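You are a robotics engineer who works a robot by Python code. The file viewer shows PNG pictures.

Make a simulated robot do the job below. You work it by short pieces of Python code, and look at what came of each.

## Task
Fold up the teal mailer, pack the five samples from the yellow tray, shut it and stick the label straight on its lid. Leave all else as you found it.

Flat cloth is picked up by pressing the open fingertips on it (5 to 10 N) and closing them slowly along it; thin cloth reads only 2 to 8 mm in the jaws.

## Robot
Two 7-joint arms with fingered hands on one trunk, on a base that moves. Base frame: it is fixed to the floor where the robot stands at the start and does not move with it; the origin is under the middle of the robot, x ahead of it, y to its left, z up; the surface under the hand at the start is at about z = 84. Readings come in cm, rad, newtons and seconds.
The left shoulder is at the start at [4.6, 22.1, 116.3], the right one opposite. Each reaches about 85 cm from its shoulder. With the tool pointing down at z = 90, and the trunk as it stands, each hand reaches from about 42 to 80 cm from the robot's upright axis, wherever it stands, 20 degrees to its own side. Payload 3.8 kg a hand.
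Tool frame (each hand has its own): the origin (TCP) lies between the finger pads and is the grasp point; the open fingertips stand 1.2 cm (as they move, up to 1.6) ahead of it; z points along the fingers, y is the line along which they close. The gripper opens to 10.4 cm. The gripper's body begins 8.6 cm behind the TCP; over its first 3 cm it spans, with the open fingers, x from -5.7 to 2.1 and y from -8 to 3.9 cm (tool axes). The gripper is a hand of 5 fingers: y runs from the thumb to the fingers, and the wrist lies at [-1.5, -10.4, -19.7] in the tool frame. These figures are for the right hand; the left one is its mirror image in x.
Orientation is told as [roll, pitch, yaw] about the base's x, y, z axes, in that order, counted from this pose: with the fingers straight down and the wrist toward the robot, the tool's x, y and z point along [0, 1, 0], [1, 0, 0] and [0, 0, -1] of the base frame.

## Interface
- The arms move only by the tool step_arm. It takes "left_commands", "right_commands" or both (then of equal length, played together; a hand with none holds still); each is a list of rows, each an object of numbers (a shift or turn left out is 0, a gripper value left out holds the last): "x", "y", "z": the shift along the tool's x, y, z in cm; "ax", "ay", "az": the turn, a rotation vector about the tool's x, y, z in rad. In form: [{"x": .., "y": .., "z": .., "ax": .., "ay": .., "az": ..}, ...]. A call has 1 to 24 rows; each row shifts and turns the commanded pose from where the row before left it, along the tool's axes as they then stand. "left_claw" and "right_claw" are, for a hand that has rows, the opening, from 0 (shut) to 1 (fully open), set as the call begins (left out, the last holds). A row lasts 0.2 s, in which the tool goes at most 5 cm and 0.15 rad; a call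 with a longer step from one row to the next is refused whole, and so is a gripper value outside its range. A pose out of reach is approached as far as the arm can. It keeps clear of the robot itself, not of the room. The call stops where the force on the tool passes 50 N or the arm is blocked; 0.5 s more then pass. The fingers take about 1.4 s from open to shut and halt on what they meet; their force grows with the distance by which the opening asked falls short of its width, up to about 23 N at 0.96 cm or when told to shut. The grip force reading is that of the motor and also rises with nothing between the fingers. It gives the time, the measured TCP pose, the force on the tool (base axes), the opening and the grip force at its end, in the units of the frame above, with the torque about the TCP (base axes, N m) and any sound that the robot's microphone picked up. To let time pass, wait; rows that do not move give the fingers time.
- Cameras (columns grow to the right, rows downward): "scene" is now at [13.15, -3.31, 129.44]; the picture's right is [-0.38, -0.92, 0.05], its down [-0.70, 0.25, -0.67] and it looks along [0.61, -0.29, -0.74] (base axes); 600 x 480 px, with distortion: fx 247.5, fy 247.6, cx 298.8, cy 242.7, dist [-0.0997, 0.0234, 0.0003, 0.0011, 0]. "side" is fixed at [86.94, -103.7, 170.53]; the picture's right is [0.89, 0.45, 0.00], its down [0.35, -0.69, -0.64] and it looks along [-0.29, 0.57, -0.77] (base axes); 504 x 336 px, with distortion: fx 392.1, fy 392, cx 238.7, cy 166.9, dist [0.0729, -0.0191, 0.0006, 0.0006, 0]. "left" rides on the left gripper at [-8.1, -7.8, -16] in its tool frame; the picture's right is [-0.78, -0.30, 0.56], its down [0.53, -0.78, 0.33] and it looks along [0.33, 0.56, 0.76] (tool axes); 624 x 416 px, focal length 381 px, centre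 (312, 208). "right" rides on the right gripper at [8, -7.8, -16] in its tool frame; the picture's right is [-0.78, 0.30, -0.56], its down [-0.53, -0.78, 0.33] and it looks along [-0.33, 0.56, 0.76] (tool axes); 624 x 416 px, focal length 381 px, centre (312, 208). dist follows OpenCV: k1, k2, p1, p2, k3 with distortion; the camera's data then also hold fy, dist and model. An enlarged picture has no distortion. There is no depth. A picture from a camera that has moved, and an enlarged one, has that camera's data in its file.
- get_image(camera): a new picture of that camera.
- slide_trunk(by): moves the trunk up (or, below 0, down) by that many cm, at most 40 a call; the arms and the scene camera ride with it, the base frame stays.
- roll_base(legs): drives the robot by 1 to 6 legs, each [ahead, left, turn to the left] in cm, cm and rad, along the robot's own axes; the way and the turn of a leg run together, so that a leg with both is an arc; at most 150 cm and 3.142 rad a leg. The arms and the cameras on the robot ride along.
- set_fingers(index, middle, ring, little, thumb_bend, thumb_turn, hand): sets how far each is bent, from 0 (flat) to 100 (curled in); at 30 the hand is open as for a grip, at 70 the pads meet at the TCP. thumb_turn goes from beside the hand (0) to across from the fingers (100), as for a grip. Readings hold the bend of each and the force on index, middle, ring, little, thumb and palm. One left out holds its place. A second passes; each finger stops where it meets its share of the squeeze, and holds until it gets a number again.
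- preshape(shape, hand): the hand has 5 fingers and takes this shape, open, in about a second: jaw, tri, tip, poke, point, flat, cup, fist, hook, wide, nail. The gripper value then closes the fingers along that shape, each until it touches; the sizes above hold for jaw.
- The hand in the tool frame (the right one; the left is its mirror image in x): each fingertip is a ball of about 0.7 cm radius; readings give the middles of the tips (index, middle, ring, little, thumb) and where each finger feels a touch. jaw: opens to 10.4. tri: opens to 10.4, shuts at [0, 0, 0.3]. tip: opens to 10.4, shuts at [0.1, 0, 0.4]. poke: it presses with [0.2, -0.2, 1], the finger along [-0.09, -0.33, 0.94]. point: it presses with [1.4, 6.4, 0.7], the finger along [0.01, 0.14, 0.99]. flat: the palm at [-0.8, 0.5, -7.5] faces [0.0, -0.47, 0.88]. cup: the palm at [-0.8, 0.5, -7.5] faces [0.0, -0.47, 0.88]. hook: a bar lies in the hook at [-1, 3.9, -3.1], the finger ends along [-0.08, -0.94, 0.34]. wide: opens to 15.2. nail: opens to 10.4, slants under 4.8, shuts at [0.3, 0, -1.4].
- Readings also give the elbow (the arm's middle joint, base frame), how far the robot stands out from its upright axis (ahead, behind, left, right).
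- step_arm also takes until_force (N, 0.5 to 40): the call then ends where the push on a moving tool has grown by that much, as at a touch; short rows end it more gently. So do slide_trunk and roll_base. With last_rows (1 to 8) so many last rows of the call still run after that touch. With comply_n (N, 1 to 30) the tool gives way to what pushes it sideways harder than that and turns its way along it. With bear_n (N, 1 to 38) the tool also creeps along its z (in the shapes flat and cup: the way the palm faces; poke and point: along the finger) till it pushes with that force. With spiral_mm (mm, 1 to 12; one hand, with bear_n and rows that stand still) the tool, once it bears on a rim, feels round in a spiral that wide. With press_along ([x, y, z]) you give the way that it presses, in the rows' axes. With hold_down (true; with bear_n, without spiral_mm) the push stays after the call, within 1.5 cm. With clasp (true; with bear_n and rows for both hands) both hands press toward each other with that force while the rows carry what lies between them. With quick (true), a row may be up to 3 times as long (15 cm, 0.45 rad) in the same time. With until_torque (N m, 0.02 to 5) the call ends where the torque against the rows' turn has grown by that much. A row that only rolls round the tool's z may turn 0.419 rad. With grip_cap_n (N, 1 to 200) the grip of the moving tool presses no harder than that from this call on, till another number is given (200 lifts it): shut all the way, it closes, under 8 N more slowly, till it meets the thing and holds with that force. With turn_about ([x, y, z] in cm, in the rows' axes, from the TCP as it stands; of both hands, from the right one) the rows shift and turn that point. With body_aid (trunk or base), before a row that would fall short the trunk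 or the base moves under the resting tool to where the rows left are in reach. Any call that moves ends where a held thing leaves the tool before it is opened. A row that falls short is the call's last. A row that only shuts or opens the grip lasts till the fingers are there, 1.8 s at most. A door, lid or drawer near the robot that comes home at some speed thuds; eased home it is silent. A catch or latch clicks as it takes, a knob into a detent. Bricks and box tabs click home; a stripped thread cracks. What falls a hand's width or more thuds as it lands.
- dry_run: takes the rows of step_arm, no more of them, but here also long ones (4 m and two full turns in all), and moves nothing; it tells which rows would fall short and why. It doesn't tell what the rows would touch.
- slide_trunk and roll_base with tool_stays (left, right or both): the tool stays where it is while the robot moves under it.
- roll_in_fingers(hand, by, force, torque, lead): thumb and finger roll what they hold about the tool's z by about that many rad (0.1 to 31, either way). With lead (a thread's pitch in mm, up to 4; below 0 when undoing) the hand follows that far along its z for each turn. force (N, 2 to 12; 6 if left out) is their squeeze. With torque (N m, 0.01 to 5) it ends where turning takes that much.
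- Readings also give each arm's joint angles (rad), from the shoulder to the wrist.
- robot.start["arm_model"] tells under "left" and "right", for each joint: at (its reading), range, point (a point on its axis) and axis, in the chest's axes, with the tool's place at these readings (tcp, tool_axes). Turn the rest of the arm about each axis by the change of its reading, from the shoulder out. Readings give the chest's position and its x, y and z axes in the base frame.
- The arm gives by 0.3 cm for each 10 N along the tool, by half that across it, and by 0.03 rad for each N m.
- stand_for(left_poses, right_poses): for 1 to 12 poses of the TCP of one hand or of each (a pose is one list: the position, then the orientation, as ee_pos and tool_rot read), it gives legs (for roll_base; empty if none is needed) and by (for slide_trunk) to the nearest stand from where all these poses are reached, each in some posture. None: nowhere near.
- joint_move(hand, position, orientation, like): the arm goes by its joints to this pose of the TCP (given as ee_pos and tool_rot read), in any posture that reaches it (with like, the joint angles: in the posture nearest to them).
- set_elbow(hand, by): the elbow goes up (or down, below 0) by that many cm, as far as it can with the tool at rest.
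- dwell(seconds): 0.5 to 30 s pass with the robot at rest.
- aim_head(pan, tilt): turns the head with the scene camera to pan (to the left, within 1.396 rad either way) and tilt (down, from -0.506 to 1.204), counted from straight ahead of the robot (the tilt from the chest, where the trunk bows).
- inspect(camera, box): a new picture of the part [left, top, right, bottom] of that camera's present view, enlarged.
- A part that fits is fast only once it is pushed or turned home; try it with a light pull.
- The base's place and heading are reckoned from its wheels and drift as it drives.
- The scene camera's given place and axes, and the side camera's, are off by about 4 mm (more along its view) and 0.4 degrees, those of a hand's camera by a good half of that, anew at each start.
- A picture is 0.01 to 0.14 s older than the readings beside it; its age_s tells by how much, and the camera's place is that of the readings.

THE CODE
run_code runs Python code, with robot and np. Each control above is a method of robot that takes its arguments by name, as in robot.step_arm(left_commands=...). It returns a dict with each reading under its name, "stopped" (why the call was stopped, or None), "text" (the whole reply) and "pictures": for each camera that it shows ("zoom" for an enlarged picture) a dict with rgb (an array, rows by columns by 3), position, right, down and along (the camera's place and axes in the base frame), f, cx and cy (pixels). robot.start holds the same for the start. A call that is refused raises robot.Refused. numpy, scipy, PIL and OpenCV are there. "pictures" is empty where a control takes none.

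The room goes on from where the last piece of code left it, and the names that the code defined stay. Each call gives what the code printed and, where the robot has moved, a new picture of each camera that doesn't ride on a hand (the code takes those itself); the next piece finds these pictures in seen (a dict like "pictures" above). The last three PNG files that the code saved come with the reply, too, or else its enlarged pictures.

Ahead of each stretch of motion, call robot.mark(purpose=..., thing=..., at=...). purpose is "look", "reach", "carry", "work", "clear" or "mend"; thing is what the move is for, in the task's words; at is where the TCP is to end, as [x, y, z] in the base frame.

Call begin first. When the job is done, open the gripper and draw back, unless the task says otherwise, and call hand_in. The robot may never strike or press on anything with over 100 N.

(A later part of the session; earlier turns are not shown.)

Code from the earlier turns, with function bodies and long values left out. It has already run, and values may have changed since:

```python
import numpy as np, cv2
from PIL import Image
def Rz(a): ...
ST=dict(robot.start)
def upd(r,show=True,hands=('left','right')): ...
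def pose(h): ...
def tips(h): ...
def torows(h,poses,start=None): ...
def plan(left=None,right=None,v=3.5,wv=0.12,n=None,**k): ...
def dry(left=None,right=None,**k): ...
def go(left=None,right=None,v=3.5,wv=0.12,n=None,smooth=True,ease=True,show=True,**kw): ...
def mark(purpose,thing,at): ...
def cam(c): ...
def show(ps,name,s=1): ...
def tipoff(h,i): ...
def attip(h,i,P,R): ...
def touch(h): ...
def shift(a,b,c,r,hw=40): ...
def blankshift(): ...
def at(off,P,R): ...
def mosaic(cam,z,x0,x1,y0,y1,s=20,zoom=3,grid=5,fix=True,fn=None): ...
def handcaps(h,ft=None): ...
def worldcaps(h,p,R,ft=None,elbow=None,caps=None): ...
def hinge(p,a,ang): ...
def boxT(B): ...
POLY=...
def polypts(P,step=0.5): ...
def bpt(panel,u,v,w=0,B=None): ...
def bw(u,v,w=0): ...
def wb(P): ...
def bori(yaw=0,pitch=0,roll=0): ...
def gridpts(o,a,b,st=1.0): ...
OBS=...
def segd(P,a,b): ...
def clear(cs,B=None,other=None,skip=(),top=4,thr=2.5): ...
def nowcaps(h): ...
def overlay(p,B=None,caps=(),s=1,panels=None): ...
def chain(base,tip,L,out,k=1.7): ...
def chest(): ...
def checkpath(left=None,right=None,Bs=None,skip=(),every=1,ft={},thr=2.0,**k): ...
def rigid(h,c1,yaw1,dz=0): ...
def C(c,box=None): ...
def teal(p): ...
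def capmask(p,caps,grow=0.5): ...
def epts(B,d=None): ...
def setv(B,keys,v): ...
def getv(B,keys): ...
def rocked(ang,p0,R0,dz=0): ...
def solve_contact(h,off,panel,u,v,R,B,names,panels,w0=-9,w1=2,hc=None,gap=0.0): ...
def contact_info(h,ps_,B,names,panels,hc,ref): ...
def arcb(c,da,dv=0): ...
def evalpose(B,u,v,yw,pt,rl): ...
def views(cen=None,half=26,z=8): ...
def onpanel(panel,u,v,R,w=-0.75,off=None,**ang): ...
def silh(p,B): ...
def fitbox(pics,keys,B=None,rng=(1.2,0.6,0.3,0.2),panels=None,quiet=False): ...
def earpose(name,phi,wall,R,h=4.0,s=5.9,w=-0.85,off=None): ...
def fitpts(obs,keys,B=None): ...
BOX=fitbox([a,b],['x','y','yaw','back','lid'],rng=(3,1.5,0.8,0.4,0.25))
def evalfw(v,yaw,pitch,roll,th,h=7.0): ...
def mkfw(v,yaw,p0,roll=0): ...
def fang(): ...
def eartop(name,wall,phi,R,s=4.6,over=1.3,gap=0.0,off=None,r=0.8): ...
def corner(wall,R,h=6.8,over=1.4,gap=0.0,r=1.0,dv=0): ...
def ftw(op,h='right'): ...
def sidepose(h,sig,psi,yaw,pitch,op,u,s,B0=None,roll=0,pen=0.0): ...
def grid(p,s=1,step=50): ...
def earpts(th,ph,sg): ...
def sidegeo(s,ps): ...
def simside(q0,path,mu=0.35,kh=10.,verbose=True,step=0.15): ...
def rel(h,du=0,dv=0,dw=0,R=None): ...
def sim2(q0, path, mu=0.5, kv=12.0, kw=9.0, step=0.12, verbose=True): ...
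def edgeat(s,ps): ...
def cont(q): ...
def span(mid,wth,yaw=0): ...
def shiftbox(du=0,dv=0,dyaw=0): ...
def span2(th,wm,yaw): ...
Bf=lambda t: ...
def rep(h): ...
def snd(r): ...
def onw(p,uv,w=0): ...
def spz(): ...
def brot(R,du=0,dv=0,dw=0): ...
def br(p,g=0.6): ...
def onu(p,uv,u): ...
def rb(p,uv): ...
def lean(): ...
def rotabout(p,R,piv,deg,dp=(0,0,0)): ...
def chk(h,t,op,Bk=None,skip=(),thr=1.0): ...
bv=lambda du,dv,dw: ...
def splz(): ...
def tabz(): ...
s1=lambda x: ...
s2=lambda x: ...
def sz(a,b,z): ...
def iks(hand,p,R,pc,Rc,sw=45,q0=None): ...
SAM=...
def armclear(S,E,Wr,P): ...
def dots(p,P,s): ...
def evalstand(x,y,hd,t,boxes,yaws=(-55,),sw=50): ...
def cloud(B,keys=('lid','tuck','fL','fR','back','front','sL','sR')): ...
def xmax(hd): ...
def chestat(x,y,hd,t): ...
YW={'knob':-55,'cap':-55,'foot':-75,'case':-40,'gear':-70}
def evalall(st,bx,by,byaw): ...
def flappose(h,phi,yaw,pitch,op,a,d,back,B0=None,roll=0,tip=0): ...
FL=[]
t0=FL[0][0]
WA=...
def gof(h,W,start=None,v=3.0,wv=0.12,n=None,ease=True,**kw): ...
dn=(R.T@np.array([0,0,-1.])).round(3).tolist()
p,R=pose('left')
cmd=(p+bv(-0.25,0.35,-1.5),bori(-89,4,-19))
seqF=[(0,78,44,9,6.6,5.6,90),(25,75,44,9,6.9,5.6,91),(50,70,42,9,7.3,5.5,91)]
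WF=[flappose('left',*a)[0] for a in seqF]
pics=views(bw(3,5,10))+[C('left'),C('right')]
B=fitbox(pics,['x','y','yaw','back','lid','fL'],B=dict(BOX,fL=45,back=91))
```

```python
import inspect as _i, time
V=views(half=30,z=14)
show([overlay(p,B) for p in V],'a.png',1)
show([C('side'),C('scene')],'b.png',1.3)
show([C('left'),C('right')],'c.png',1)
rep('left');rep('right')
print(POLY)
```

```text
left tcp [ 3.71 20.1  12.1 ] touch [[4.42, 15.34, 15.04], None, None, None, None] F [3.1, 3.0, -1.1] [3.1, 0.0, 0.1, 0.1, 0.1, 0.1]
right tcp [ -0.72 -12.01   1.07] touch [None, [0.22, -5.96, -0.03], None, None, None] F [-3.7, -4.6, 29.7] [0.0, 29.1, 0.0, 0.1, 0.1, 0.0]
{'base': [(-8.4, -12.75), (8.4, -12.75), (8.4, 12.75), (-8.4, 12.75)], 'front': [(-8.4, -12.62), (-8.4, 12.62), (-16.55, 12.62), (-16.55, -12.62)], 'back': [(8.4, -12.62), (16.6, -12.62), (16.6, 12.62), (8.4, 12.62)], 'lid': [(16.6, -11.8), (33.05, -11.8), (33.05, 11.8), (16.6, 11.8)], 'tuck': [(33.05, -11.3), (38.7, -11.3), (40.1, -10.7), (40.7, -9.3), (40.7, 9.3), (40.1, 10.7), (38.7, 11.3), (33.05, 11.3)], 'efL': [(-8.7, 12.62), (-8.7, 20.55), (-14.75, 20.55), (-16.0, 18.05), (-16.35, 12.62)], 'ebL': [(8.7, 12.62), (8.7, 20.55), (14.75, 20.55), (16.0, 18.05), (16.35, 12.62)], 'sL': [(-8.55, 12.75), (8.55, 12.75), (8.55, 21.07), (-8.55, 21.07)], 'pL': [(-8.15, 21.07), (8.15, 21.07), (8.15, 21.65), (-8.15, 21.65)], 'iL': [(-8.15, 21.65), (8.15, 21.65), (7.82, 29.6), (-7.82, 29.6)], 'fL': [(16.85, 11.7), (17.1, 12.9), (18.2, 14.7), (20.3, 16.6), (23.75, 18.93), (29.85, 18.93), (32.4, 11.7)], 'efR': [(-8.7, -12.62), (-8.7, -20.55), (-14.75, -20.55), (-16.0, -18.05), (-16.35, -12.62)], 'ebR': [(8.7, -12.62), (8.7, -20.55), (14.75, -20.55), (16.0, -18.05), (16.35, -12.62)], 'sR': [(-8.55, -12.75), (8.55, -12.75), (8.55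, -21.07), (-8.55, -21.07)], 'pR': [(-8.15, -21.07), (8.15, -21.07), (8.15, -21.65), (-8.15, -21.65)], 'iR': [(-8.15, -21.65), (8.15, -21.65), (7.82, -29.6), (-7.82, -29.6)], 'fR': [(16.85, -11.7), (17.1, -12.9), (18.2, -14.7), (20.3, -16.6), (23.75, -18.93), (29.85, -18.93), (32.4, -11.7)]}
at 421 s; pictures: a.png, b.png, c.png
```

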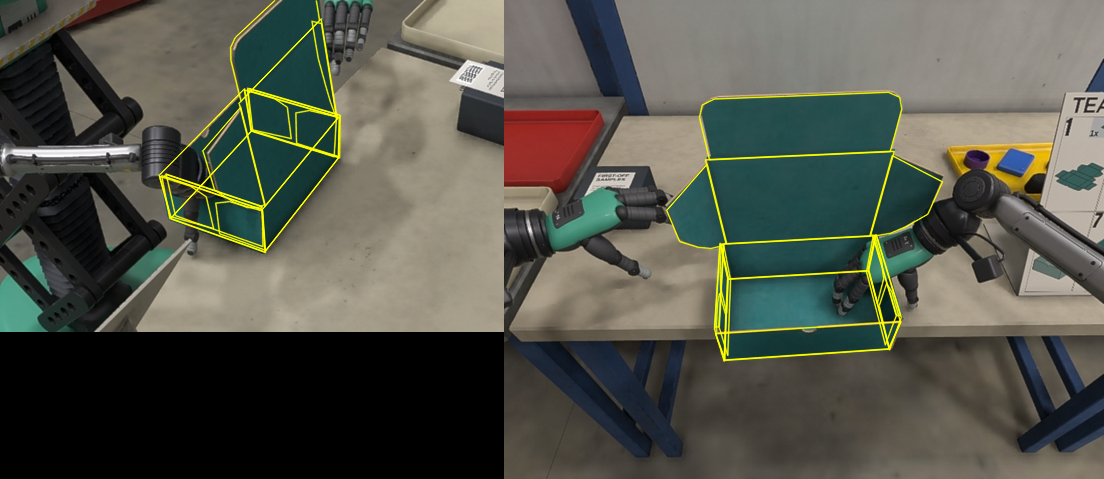

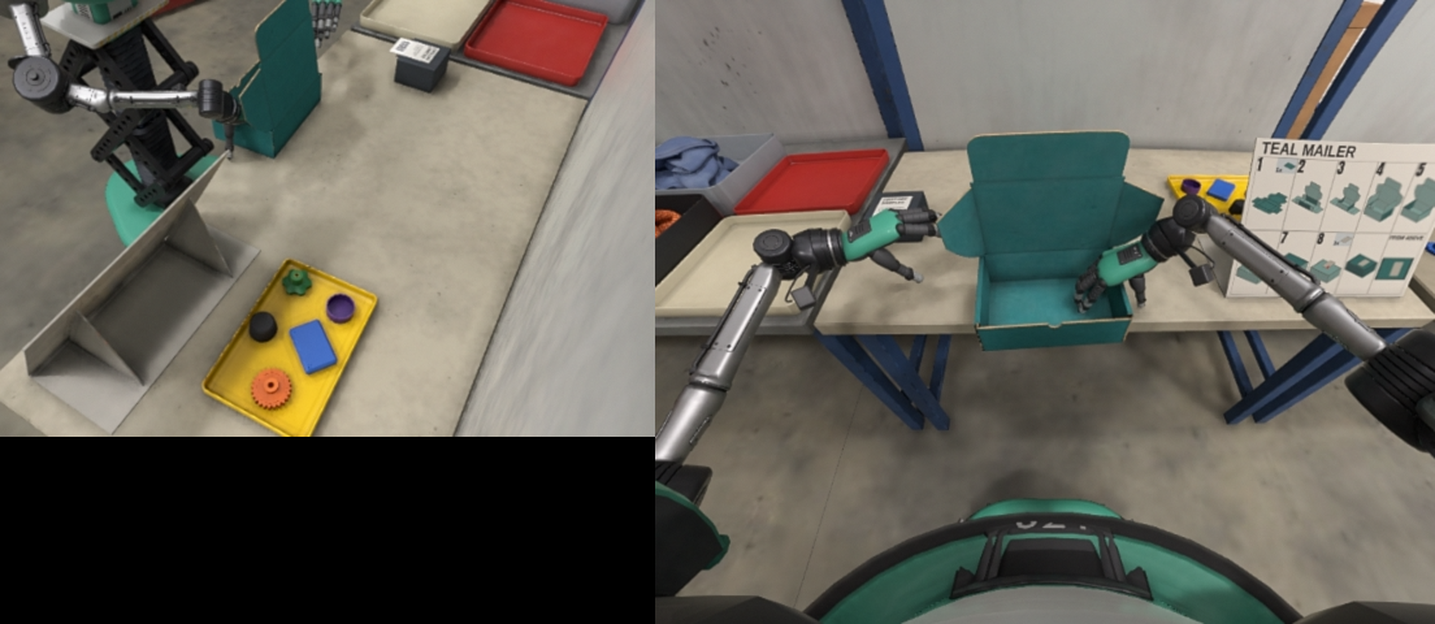

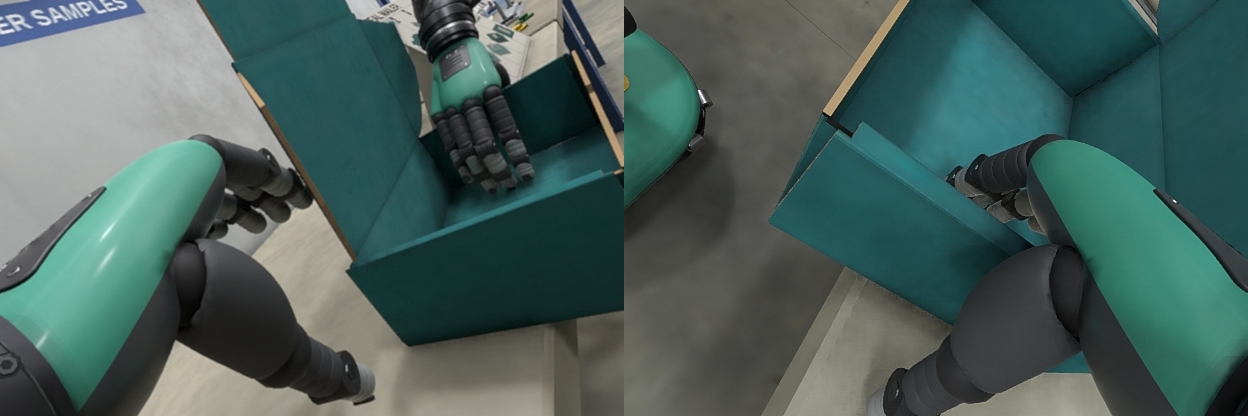

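```python
BL=dict(B)
W=[];Bs=[]
for phi,yaw,pitch,op,a,d,back,lid in [(60,66,39,6.5,7.6,5.4,90,10),(80,60,36,4.5,7.8,5.4,90,8),(110,42,35,4.5,8,5.4,86,5),(140,22,36,4.5,8.2,5.4,84.5,3),(168,3,38,4.5,8.2,5.4,84,2)]:
    t,Bk,who,w=flappose('left',phi,yaw,pitch,op,a,d,back,B0=dict(BL,lid=lid))
    print(phi,who,round(w,2),end=' '); chk('left',t,op,Bk,thr=1.5); W.append(t);Bs.append(Bk)
WF=W;BsF=Bs
print(np.array(ST['left_joint angles']).round(2))
```

```text
60 f0c -0.95 [ 2.2 18.5 12.7] op 6.5 idx [ 3.  15.3 15. ] th [ 1.  21.3 10. ] [(0.0, 'f0c', 'fL')] ik 0.0 [ 0.26  0.76 -0.14  1.73  1.9  -0.96 -1.12]
80 f0b -0.95 [ 1.5 16.2 13.8] op 4.5 idx [ 2.3 13.6 15.2] th [ 0.3 18.2 11.8] [(0.0, 'f0b', 'fL')] ik 0.0 [ 0.23  0.79 -0.17  1.9   1.68 -0.82 -0.85]
110 f0b -1.0 [ 1.9 13.1 14.7] op 4.5 idx [ 3.5 10.9 16.1] th [ 0.2 14.6 12.7] [(0.0, 'f0b', 'fL')] ik 0.0 [ 0.13  0.5  -0.11  2.13  0.92 -0.84 -0.32]
140 f0c -0.95 [ 3.2  9.8 15.1] op 4.5 idx [ 5.4  8.2 16.5] th [ 1.1 10.6 13.1] [(0.0, 'f0c', 'fL')] ik 0.0 [ 0.06 -0.04 -0.15  2.2   0.17 -0.94 -0.18]
168 f0c -0.95 [ 5.3  7.4 14.9] op 4.5 idx [ 7.8  6.7 16.5] th [ 3.1  7.5 12.9] [(0.0, 'f0c', 'fL'), (1.1, 'f1b', 'lid')] ik 0.0 [ 0.01 -0.4  -0.25  2.08 -0.52 -0.77  0.05]
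[ 0.34  0.71 -0.14  1.57  1.99 -1.09 -1.27]
at 421 s; pictures: none, as the robot has not moved
```

```python
t0,Bk,who,w=flappose('left',55,67,40,4.5,7.6,5.3,90,B0=dict(BL,lid=10))
mark('work','teal mailer: left lid flap',WF[2][0])
r=go(left=[t0,WF[1],WF[2]],v=1.6,wv=0.09,left_claw=0.30); rep('left');rep('right')
V=views(half=26,z=14)
Bn=fitbox(V+[C('left'),C('right')],['x','y','yaw','back','lid','fL'],BsF[2])
show([overlay(p,Bn) for p in V],'a.png',1); show([C('left'),V[1]],'c.png',1)
```

```text
t 423.2 stopped: None {'left_touch': [[-1.14, 3.78, 0.59], None, None, None, None], 'right_still pressing with': 28, 'right_touch': [None, [-0.79, 6.2, 1.05], None, None, None], "left joints allow a turn about the tool's z of": [3.491, -1.571]}
  left [31.66, -1.11, 99.27] [ -0.1 -35.2 -41.7] F [-0.1, 2.0, -0.3] w 4.44 ff [2.0, 0.0, 0.0, 0.0, 0.0, 0.1] elb [ -8.  32. 101.]
left tcp [ 2.   13.06 14.92] touch [[3.79, 9.92, 16.62], None, None, None, None] F [-0.1, 2.0, -0.3] [2.0, 0.0, 0.0, 0.0, 0.0, 0.1]
right tcp [ -0.72 -12.03   1.09] touch [None, [0.19, -5.85, 0.01], None, None, None] F [-3.2, -5.6, 29.5] [0.0, 29.4, 0.0, 0.1, 0.0, 0.0]
{'x': 29.8, 'y': -14.2, 'yaw': -0.08, 'back': 90.72, 'lid': -1.9, 'fL': 110.46} n 535 med 0.124
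at 423 s; pictures: scene, side, a.png, c.png
```

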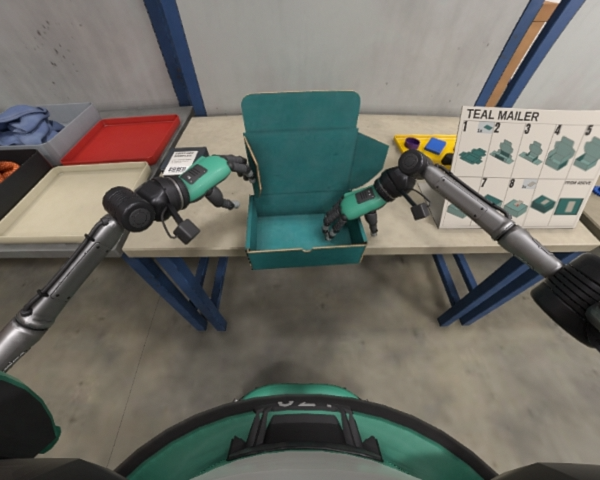

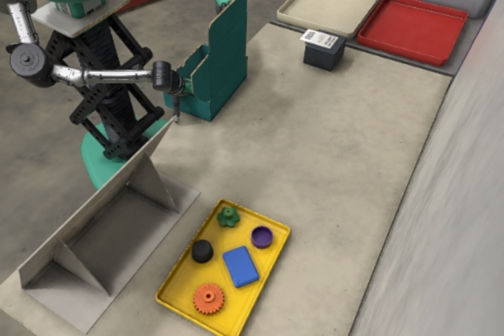

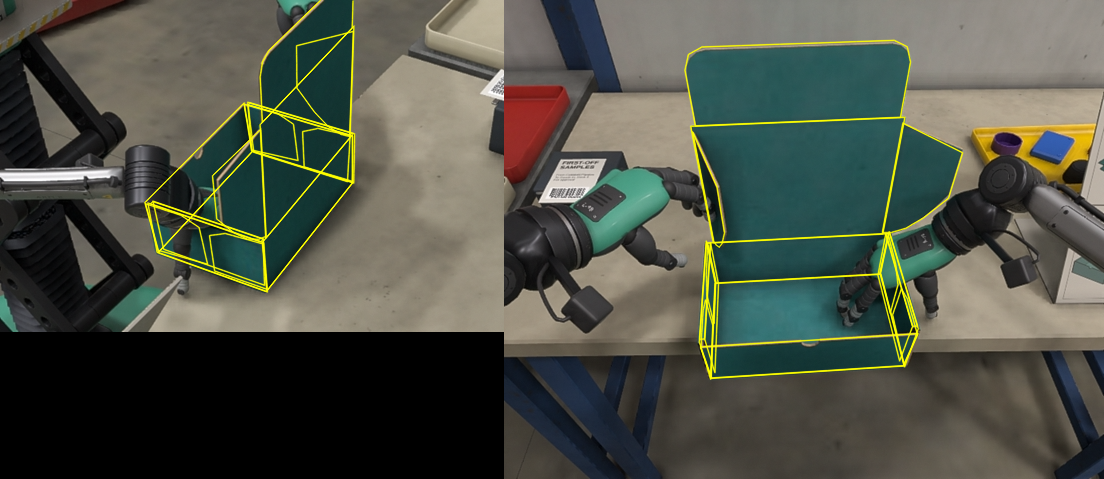

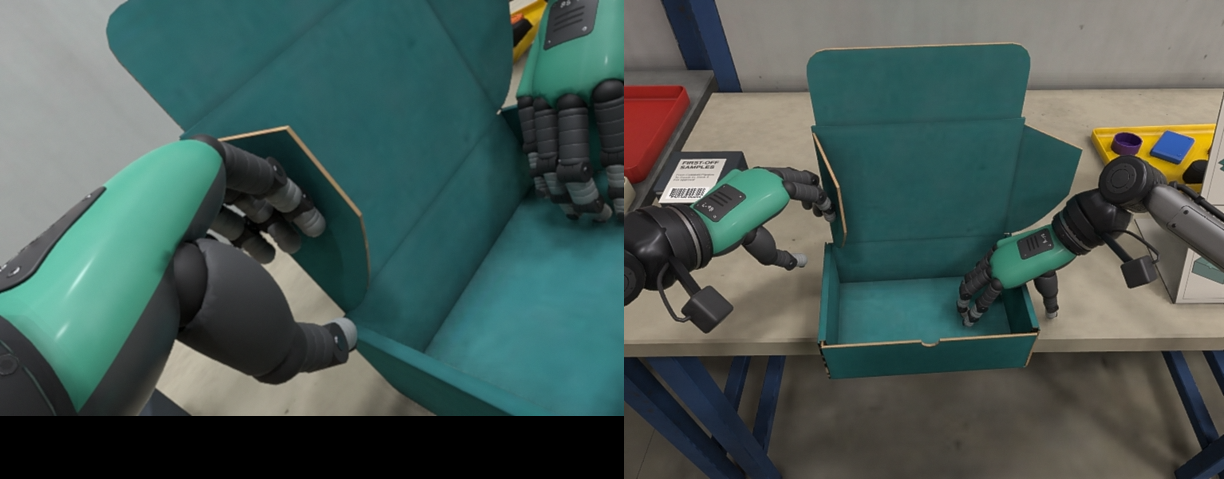

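```python
BL=dict(Bn); W=[];Bs=[]
for phi,yaw,pitch,op,a,d,back,lid in [(140,24,36,4.5,8.2,5.2,87,-2),(168,8,38,4.5,8.2,5.2,85,-2)]:
    t,Bk,who,w=flappose('left',phi,yaw,pitch,op,a,d,back,B0=dict(BL,lid=lid))
    print(phi,who,round(w,2),end=' '); chk('left',t,op,Bk,thr=1.5); W.append(t);Bs.append(Bk)
mark('work','teal mailer: left lid flap',W[-1][0])
r=go(left=W,v=1.5,wv=0.08); rep('left');rep('right')
V=views(half=26,z=14)
Bn=fitbox(V+[C('left'),C('right')],['x','y','yaw','back','lid'],Bs[-1])
show([overlay(p,Bn) for p in V],'a.png',1); show([C('left'),V[1]],'c.png',1)
```

```text
140 f0c -0.9 [ 3.5  9.8 15.3] op 4.5 idx [ 5.7  8.2 16.7] th [ 1.4 10.8 13.3] [(0.0, 'f0c', 'fL')] ik 0.0 [ 0.2   0.43 -0.35  2.18  0.18 -0.86  0.31]
168 f0c -0.9 [ 5.9  7.7 15. ] op 4.5 idx [ 8.3  6.7 16.5] th [ 3.6  8.  12.9] [(0.0, 'f0c', 'fL'), (0.9, 'f2b', 'lid')] ik 0.0 [ 0.19  0.09 -0.41  2.08 -0.37 -0.94  0.45]
t 425.5 stopped: None {'left_touch': [[-0.98, 3.09, 1.18], None, None, None, None], 'right_still pressing with': 28, 'right_touch': [None, [-0.7, 6.21, 1.04], None, None, None], "left joints allow a turn about the tool's z of": [4.887, -0.524]}
  left [35.24, -6.55, 99.27] [  0.3 -37.9  -8.1] F [-2.1, -0.6, -0.2] w 4.45 ff [1.5, 0.0, 0.1, 0.0, 0.0, 0.0] elb [-8. 15. 93.]
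  off target left [-0.29 -0.08 -0.09]
left tcp [ 5.56  7.61 14.92] touch [[8.55, 6.19, 15.88], None, None, None, None] F [-2.1, -0.6, -0.2] [1.5, 0.0, 0.1, 0.0, 0.0, 0.0]
right tcp [ -0.71 -12.05   1.04] touch [None, [0.13, -5.86, -0.03], None, None, None] F [-1.3, -5.0, 28.4] [0.0, 28.4, 0.1, 0.0, 0.0, 0.0]
{'x': 29.85, 'y': -14.27, 'yaw': -0.13, 'back': 86.21, 'lid': -7.23} n 521 med 0.1
at 426 s; pictures: scene, side, a.png, c.png
```

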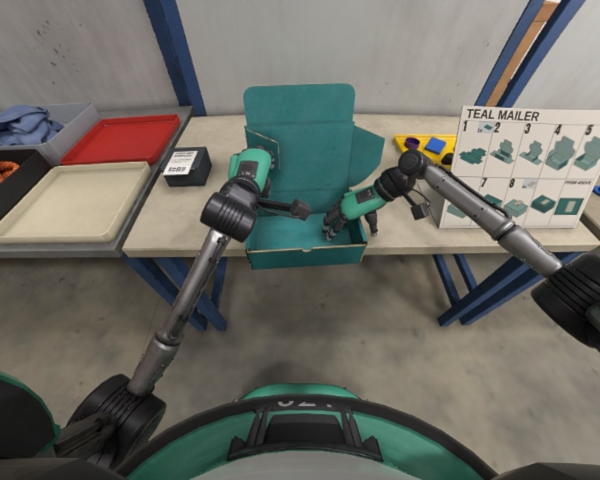

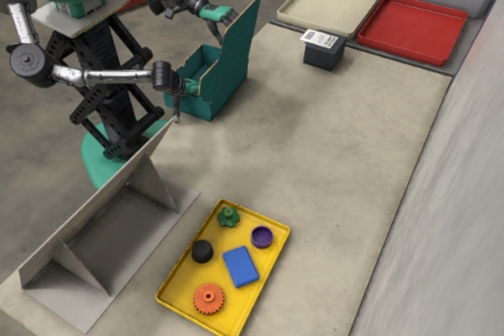

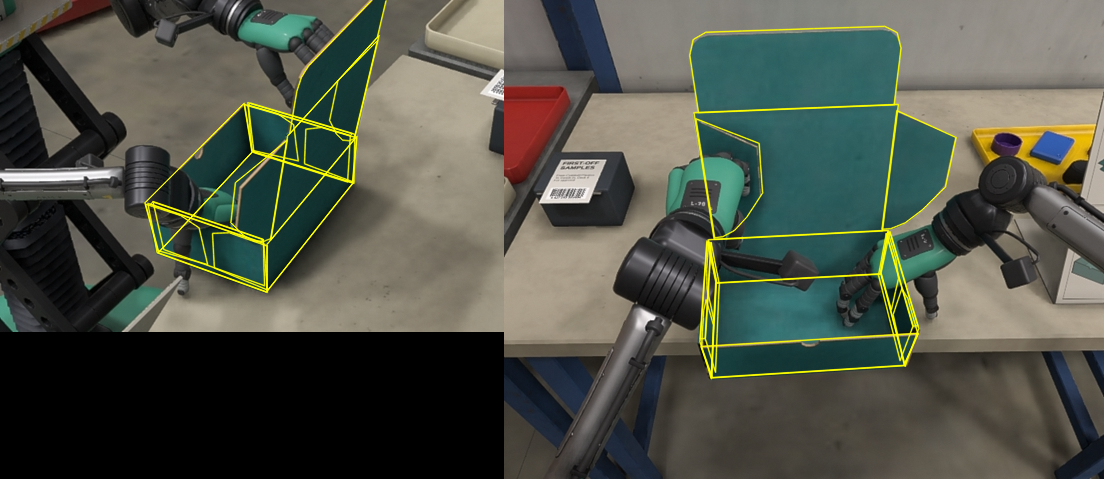

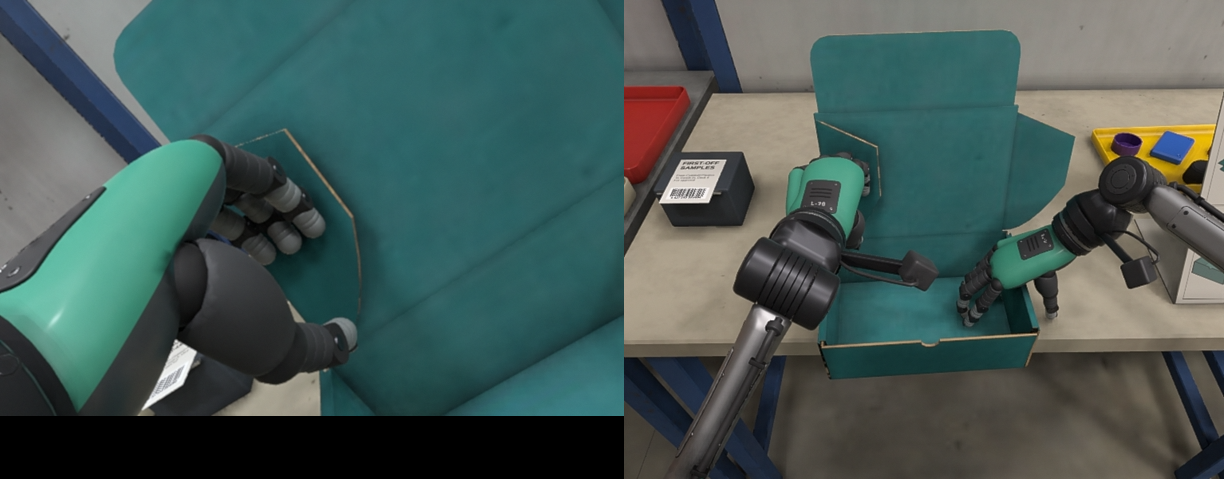

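```python
p,R=pose('left'); t=(p+bv(1.3,-0.1,-0.2),R)
mark('work','teal mailer: left lid flap',t[0])
r=go(left=[t],n=3); rep('left')
V=views(half=26,z=14)
Bn=fitbox(V+[C('left'),C('right')],['x','y','yaw','back','lid'],dict(Bn,lid=-9))
def flapang(h,Bk):
    p,R=pose(h); k='fL' if h=='left' else 'fR'; sg=1 if h=='left' else -1
    T=np.linalg.inv(boxT(Bk)['lid']); out=[]
    for t in ST[h+'_touch']:
        if t is None: continue
        q=T[:3,:3]@(p+R@np.array(t))+T[:3,3]; dv=sg*q[1]-11.7; d=np.hypot(dv,q[2])
        out.append((round(q[0]-16.6,2),round(d,2),round(np.degrees(np.arctan2(q[2],dv)+np.arcsin(0.125/d)),1)))
    return out
print(flapang('left',Bn))
show([overlay(p,Bn) for p in V],'a.png',1); show([C('left'),V[1]],'c.png',1)
```

```text
t 426.7 stopped: None {'left_touch': [[-1.01, 3.14, 1.13], [1.13, 4.88, -0.1], None, None, None], 'right_still pressing with': 28, 'right_touch': [None, [-0.74, 6.2, 1.17], None, None, None], "left joints allow a turn about the tool's z of": [4.712, -0.698]}
  left [36.55, -6.68, 98.94] [  0.2 -38.   -8.4] F [-1.4, 0.2, 1.0] w 4.51 ff [0.5, 1.7, 0.0, 0.0, 0.0, 0.0] elb [-6. 16. 94.]
left tcp [ 6.87  7.47 14.59] touch [[9.86, 6.01, 15.63], [10.78, 8.03, 17.68], None, None, None] F [-1.4, 0.2, 1.0] [0.5, 1.7, 0.0, 0.0, 0.0, 0.0]
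{'x': 29.87, 'y': -14.27, 'yaw': -0.1, 'back': 86.38, 'lid': -10.08} n 535 med 0.094
[(np.float64(7.41), np.float64(5.64), np.float64(170.6)), (np.float64(9.62), np.float64(3.58), np.float64(171.5))]
at 427 s; pictures: scene, side, a.png, c.png
```

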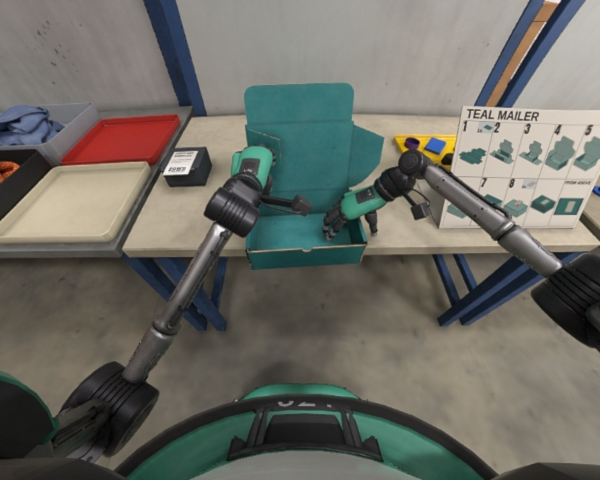

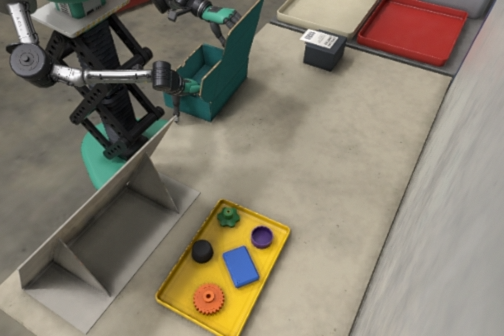

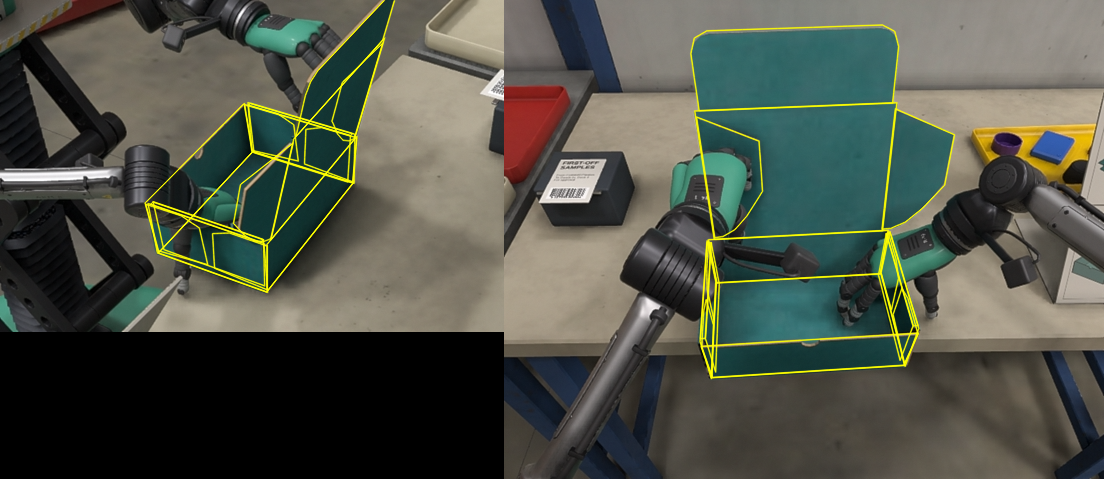

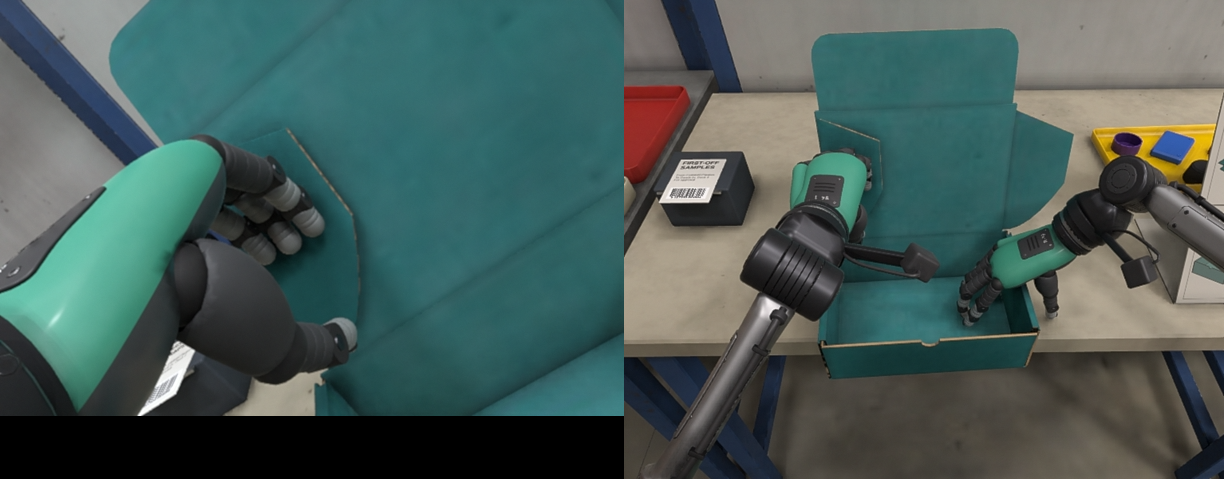

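```python
BOX.update({k:Bn[k] for k in('c','yaw')}); BOX.update(back=85.5,lid=0,fL=90)
print(SAM,YW); print({k:(len(v),v.min(0).round(1),v.max(0).round(1)) for k,v in OBS.items()})
print(robot.start['arm_model']['left'])
```

```text
{'knob': (60, -56.6, 86.5), 'cap': (70.04, -58.05, 85.8), 'foot': (58.9, -67.8, 85.8), 'case': (68.8, -67, 85.5), 'gear': (65.8, -76.9, 86)} {'knob': -55, 'cap': -55, 'foot': -75, 'case': -40, 'gear': -70}
{'card': (786, array([ 27.5, -94. ,  84.2]), array([ 48.5, -51.2, 110.4])), 'disp': (458, array([49.8, 14. , 84.2]), array([64.5, 27.1, 91.6])), 'tray': (704, array([ 55., -82.,  86.]), array([ 75.5, -52. ,  86. ])), 'ltable': (125, array([30.3, 33. , 81. ]), array([41.7, 69. , 87. ]))}
{'at': [0.72623, 0.00663, -0.54594, 2.04413, -0.01902, -2.00364, 0.53809], 'range': [[-1.15192, 2.96706], [-0.40143, 2.56563], [-2.56563, 2.56563], [0.03491, 2.51327], [-2.86234, 2.86234], [-2.00713, 2.00713], [-3.00197, 3.00197]], 'point': [[3.98, 15.22, 0.02], [3.98, 22.12, 0.02], [9.8, 22.18, -6.53], [25.27, 20.78, -20.14], [30.69, 15.21, -12.49], [36.67, 4.84, 6.33], [40.5, 4.84, 2.38]], 'axis': [[0.0, -1.0, 0.0001], [0.7476, 0.0001, 0.6642], [-0.6642, -0.0066, 0.7476], [-0.3844, -0.8546, -0.3491], [-0.2679, 0.4651, -0.8437], [-0.3675, -0.8589, -0.3568], [-0.6961, -0.0003, 0.7179]], 'slides': [False, False, False, False, False, False, False], 'tcp': [49.48, 3.35, -11.95], 'tool_axes': [[-0.0004, 1.0, 0.0], [0.9923, 0.0004, 0.1239], [0.1239, 0.0001, -0.9923]]}
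at 427 s; pictures: none, as the robot has not moved
```

```python
print({k:v for k,v in ST.items() if not k.startswith(('left_','right_')) and k!='text'})
print(robot.start['text'][:3000])
m=mosaic('scene',0,-30,110,-110,70,s=6,zoom=2,grid=10); Image.fromarray(m).save('a.png')
m=mosaic('side',0,-60,50,-70,70,s=6,zoom=2,grid=10); Image.fromarray(m).save('b.png')
```

```text
06, 190],
        [208, 205, 189],
        [208, 205, 189],
        ...,
        [ 29,  33,  34],
        [ 28,  33,  33],
        [ 28,  34,  34]],

       [[208, 206, 190],
        [207, 205, 189],
        [208, 206, 189],
        ...,
        [ 29,  33,  34],
        [ 29,  33,  34],
        [ 26,  31,  31]],

       [[207, 205, 188],
        [208, 206, 190],
        [207, 206, 189],
        ...,
        [ 28,  32,  34],
        [ 28,  33,  33],
        [ 26,  31,  31]]], shape=(416, 624, 3), dtype=uint8)}, 'left': {'position': array([ 40.54,  -4.76, 114.75]), 'right': array([-0.296, -0.776, -0.557]), 'down': array([-0.777,  0.535, -0.332]), 'along': array([ 0.556,  0.335, -0.761]), 'f': 380.8, 'cx': 312.0, 'cy': 208.0, 'age_s': 0.091, 'rgb': array([[[ 33,  46,  72],
        [ 32,  46,  71],
        [ 32,  46,  71],
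        ...,
        [ 45, 100, 102],
        [ 47, 102, 104],
        [ 49, 105, 105]],

       [[ 34,  47,  73],
        [ 34,  47,  73],
        [ 33,  46,  71],
        ...,
        [ 48, 103, 105],
        [ 49, 104, 106],
        [ 49, 105, 106]],

       [[ 34,  47,  73],
        [ 34,  47,  72],
        [ 33,  46,  71],
        ...,
        [ 47, 103, 105],
        [ 48, 104, 106],
        [ 48, 104, 106]],

       ...,

       [[ 35,  38,  38],
        [ 35,  37,  38],
        [ 35,  37,  37],
        ...,
        [ 64, 114, 116],
        [ 65, 114, 116],
        [ 66, 114, 115]],

       [[ 33,  37,  37],
        [ 35,  38,  38],
        [ 35,  37,  38],
        ...,
        [ 84, 117, 116],
        [ 88, 118, 117],
        [ 90, 118, 116]],

       [[ 35,  38,  39],
        [ 35,  38,  39],
        [ 35,  37,  38],
        ...,
        [107, 121, 118],
        [116, 125, 121],
        [126, 133, 128]]], shape=(416, 624, 3), dtype=uint8)}, 'side': {'position': array([  86.94, -103.7 ,  170.53]), 'right': array([0.892, 0.451, 0.   ]), 'down': array([ 0.347, -0.687, -0.638]), 'along': array([-0.288,  0.57 , -0.77 ]), 'f': 392.1, 'cx': 238.7, 'cy': 166.9, 'fy': 392.0, 'dist': array([ 0.073, -0.019,  0.001,  0.001,  0.   ]), 'model': 'radial', 'age_s': 0.094, 'rgb': array([[[115, 110,  99],
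        [115, 111,  99],
        [114, 110,  99],
        ...,
        [158, 157, 151],
        [158, 157, 151],
        [159, 158, 152]],

       [[114, 110,  99],
        [114, 109,  98],
        [114, 109,  98],
        ...,
        [158, 157, 151],
        [160, 158, 152],
        [160, 158, 152]],

       [[115, 112, 100],
        [115, 111,  99],
        [114, 110,  99],
        ...,
        [159, 157, 152],
        [160, 158, 153],
        [160, 158, 152]],

       ...,

       [[123, 117, 104],
        [122, 117, 104],
        [123, 117, 105],
        ...,
        [157, 155, 150],
        [156, 155, 150],
        [156, 154, 149]],

       [[124, 118, 106],
        [124, 118, 106],
        [125, 119, 108],
        ...,
        [158, 156, 150],
        [157, 156, 150],
        [158, 156, 150]],

       [[126, 119, 108],
        [125, 119, 108],
        [124, 118, 107],
        ...,
        [158, 157, 151],
        [158, 156, 150],
        [158, 156, 151]]], shape=(336, 504, 3), dtype=uint8)}}, 'arm_model': {'left': {'at': [0.72623, 0.00663, -0.54594, 2.04413, -0.01902, -2.00364, 0.53809], 'range': [[-1.15192, 2.96706], [-0.40143, 2.56563], [-2.56563, 2.56563], [0.03491, 2.51327], [-2.86234, 2.86234], [-2.00713, 2.00713], [-3.00197, 3.00197]], 'point': [[3.98, 15.22, 0.02], [3.98, 22.12, 0.02], [9.8, 22.18, -6.53], [25.27, 20.78, -20.14], [30.69, 15.21, -12.49], [36.67, 4.84, 6.33], [40.5, 4.84, 2.38]], 'axis': [[0.0, -1.0, 0.0001], [0.7476, 0.0001, 0.6642], [-0.6642, -0.0066, 0.7476], [-0.3844, -0.8546, -0.3491], [-0.2679, 0.4651, -0.8437], [-0.3675, -0.8589, -0.3568], [-0.6961, -0.0003, 0.7179]], 'slides': [False, False, False, False, False, False, False], 'tcp': [49.48, 3.35, -11.95], 'tool_axes': [[-0.0004, 1.0, 0.0], [0.9923, 0.0004, 0.1239], [0.1239, 0.0001, -0.9923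]]}, 'right': {'at': [0.82397, 2.16124, -0.6339, 2.28115, 1.75318, -0.79238, 0.42254], 'range': [[-1.15192, 2.96706], [-0.40143, 2.56563], [-2.56563, 2.56563], [0.03491, 2.51327], [-2.86234, 2.86234], [-2.00713, 2.00713], [-3.00197, 3.00197]], 'point': [[3.98, -15.2, 0.03], [3.98, -22.1, 0.03], [0.4, -29.38, 3.34], [-5.27, -47.33, 11.83], [5.59, -46.77, 12.63], [26.89, -40.26, 11.48], [30.72, -40.26, 7.53]], 'axis': [[0.0, -1.0, 0.0001], [-0.6792, -0.0001, -0.734], [-0.4086, -0.8307, 0.3782], [-0.0889, 0.4486, 0.8893], [0.9551, 0.2918, -0.0516], [0.2941, -0.9121, 0.2855], [0.6964, -0.0001, -0.7176]], 'slides': [False, False, False, False, False, False, False], 'tcp': [39.71, -38.76, -6.79], 'tool_axes': [[0.0002, 1.0, 0.0001], [0.9922, -0.0002, 0.1243], [0.1243, 0.0001, -0.9922]]}}, "left joints allow a turn about the tool's z of": [4.712, -0.698], "right joints allow a turn about the tool's z of": [3.142, -1.92], 'stopped in row 7 (right hand)': "the force on the tool changed by as much as was asked; the commanded pose now lies on the row's line, as far along as the tool got", 'stopped in row 10 (right hand)': "the force on the tool changed by as much as was asked; the commanded pose now lies on the row's line, as far along as the tool got", 'stopped in row 4 (right hand)': "the force on the tool changed by as much as was asked; the commanded pose now lies on the row's line, as far along as the tool got", 'stopped in row 8 (right hand)': "the force on the tool changed by as much as was asked; the commanded pose now lies on the row's line, as far along as the tool got", 'stopped in row 6 (right hand)': "the force on the tool changed by as much as was asked; the commanded pose now lies on the row's line, as far along as the tool got", 'stopped in leg 1': 'the held thing left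 the tool; the commanded pose is now the measured one', 'stopped in row 7 (left hand)': 'the held thing left the tool; the commanded pose is now the measured one', 'stopped in row 2 (right hand)': "the force on the tool changed by as much as was asked; the commanded pose now lies on the row's line, as far along as the tool got", 'stopped in row 5 (right hand)': 'the held thing left the tool; the commanded pose is now the measured one', 'stopped in row 3 (right hand)': 'the held thing left the tool; the commanded pose is now the measured one', 'stopped in row 6 (left hand)': 'the held thing left the tool; the commanded pose is now the measured one', 'heard': 'click, click', 'stopped in row 4 (left hand)': 'the held thing left the tool; the commanded pose is now the measured one', 'stopped in row 8 (left hand)': 'the held thing left the tool; the commanded pose is now the measured one'}
clock: 0.0
left_ee_pos: [48.21, 3.3, 98.75]
left_tool_rot: [-0.001, 0.0, 0.001]
left_force: [0.5, 0.3, -0.7]
left_moment: [-0.03, 0.01, 0.02]
left_gripper_width: 10.38
left_grasp_force: 0.0
left_shape: jaw
left_bend: [30.0, 30.0, 30.0, 30.0, 30.0, 97.0]
left_finger forces: [0.0, 0.0, 0.1, 0.0, 0.0, 0.0]
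left_fingertips: [[-0.62, 5.78, 0.31], [1.05, 5.88, 0.42], [2.84, 6.02, 0.06], [4.32, 5.69, -1.9], [0.02, -5.91, 0.17]]
left_joint angles: [0.726, 0.007, -0.546, 2.044, -0.019, -2.004, 0.538]
left_elbow: [23.48, 20.94, 93.26]
right_ee_pos: [39.36, -38.8, 105.1]
right_tool_rot: [0.002, 0.0, 0.0]
right_force: [0.4, -0.6, 0.1]
right_moment: [0.01, -0.01, -0.01]
right_gripper_width: 10.36
right_grasp_force: 0.1
right_shape: jaw
right_bend: [30.0, 30.0, 30.0, 30.0, 30.0, 97.0]
right_finger forces: [0.0, 0.0, 0.0, 0.1, 0.0, 0.0]
right_fingertips: [[0.57, 5.83, 0.29], [-1.17, 5.86, 0.38], [-2.83, 5.85, 0.07], [-4.36, 5.61, -1.97], [-0.04, -6.01, 0.22]]
right_joint angles: [0.824, 2.161, -0.634, 2.281, 1.754, -0.792, 0.422]
right_elbow: [-2.76, -47.22, 128.99]
trunk travel left (down, up): [-24.0, 21.7]
robot x, y, heading: [-0.02, 0.23, 0.0]
stands out: [55.9, 31.6, 30.0, 54.7]
chest position: [0.61, 0.04, 116.69]
chest axes: [[0.9922, 0.0, -0.1243], [0.0, 1.0, 0.0001], [0.1243, -0.0001, 0.9922]]
head pan, tilt: [-0.398, 0.717]
at 427 s; pictures: a.png, b.png
```

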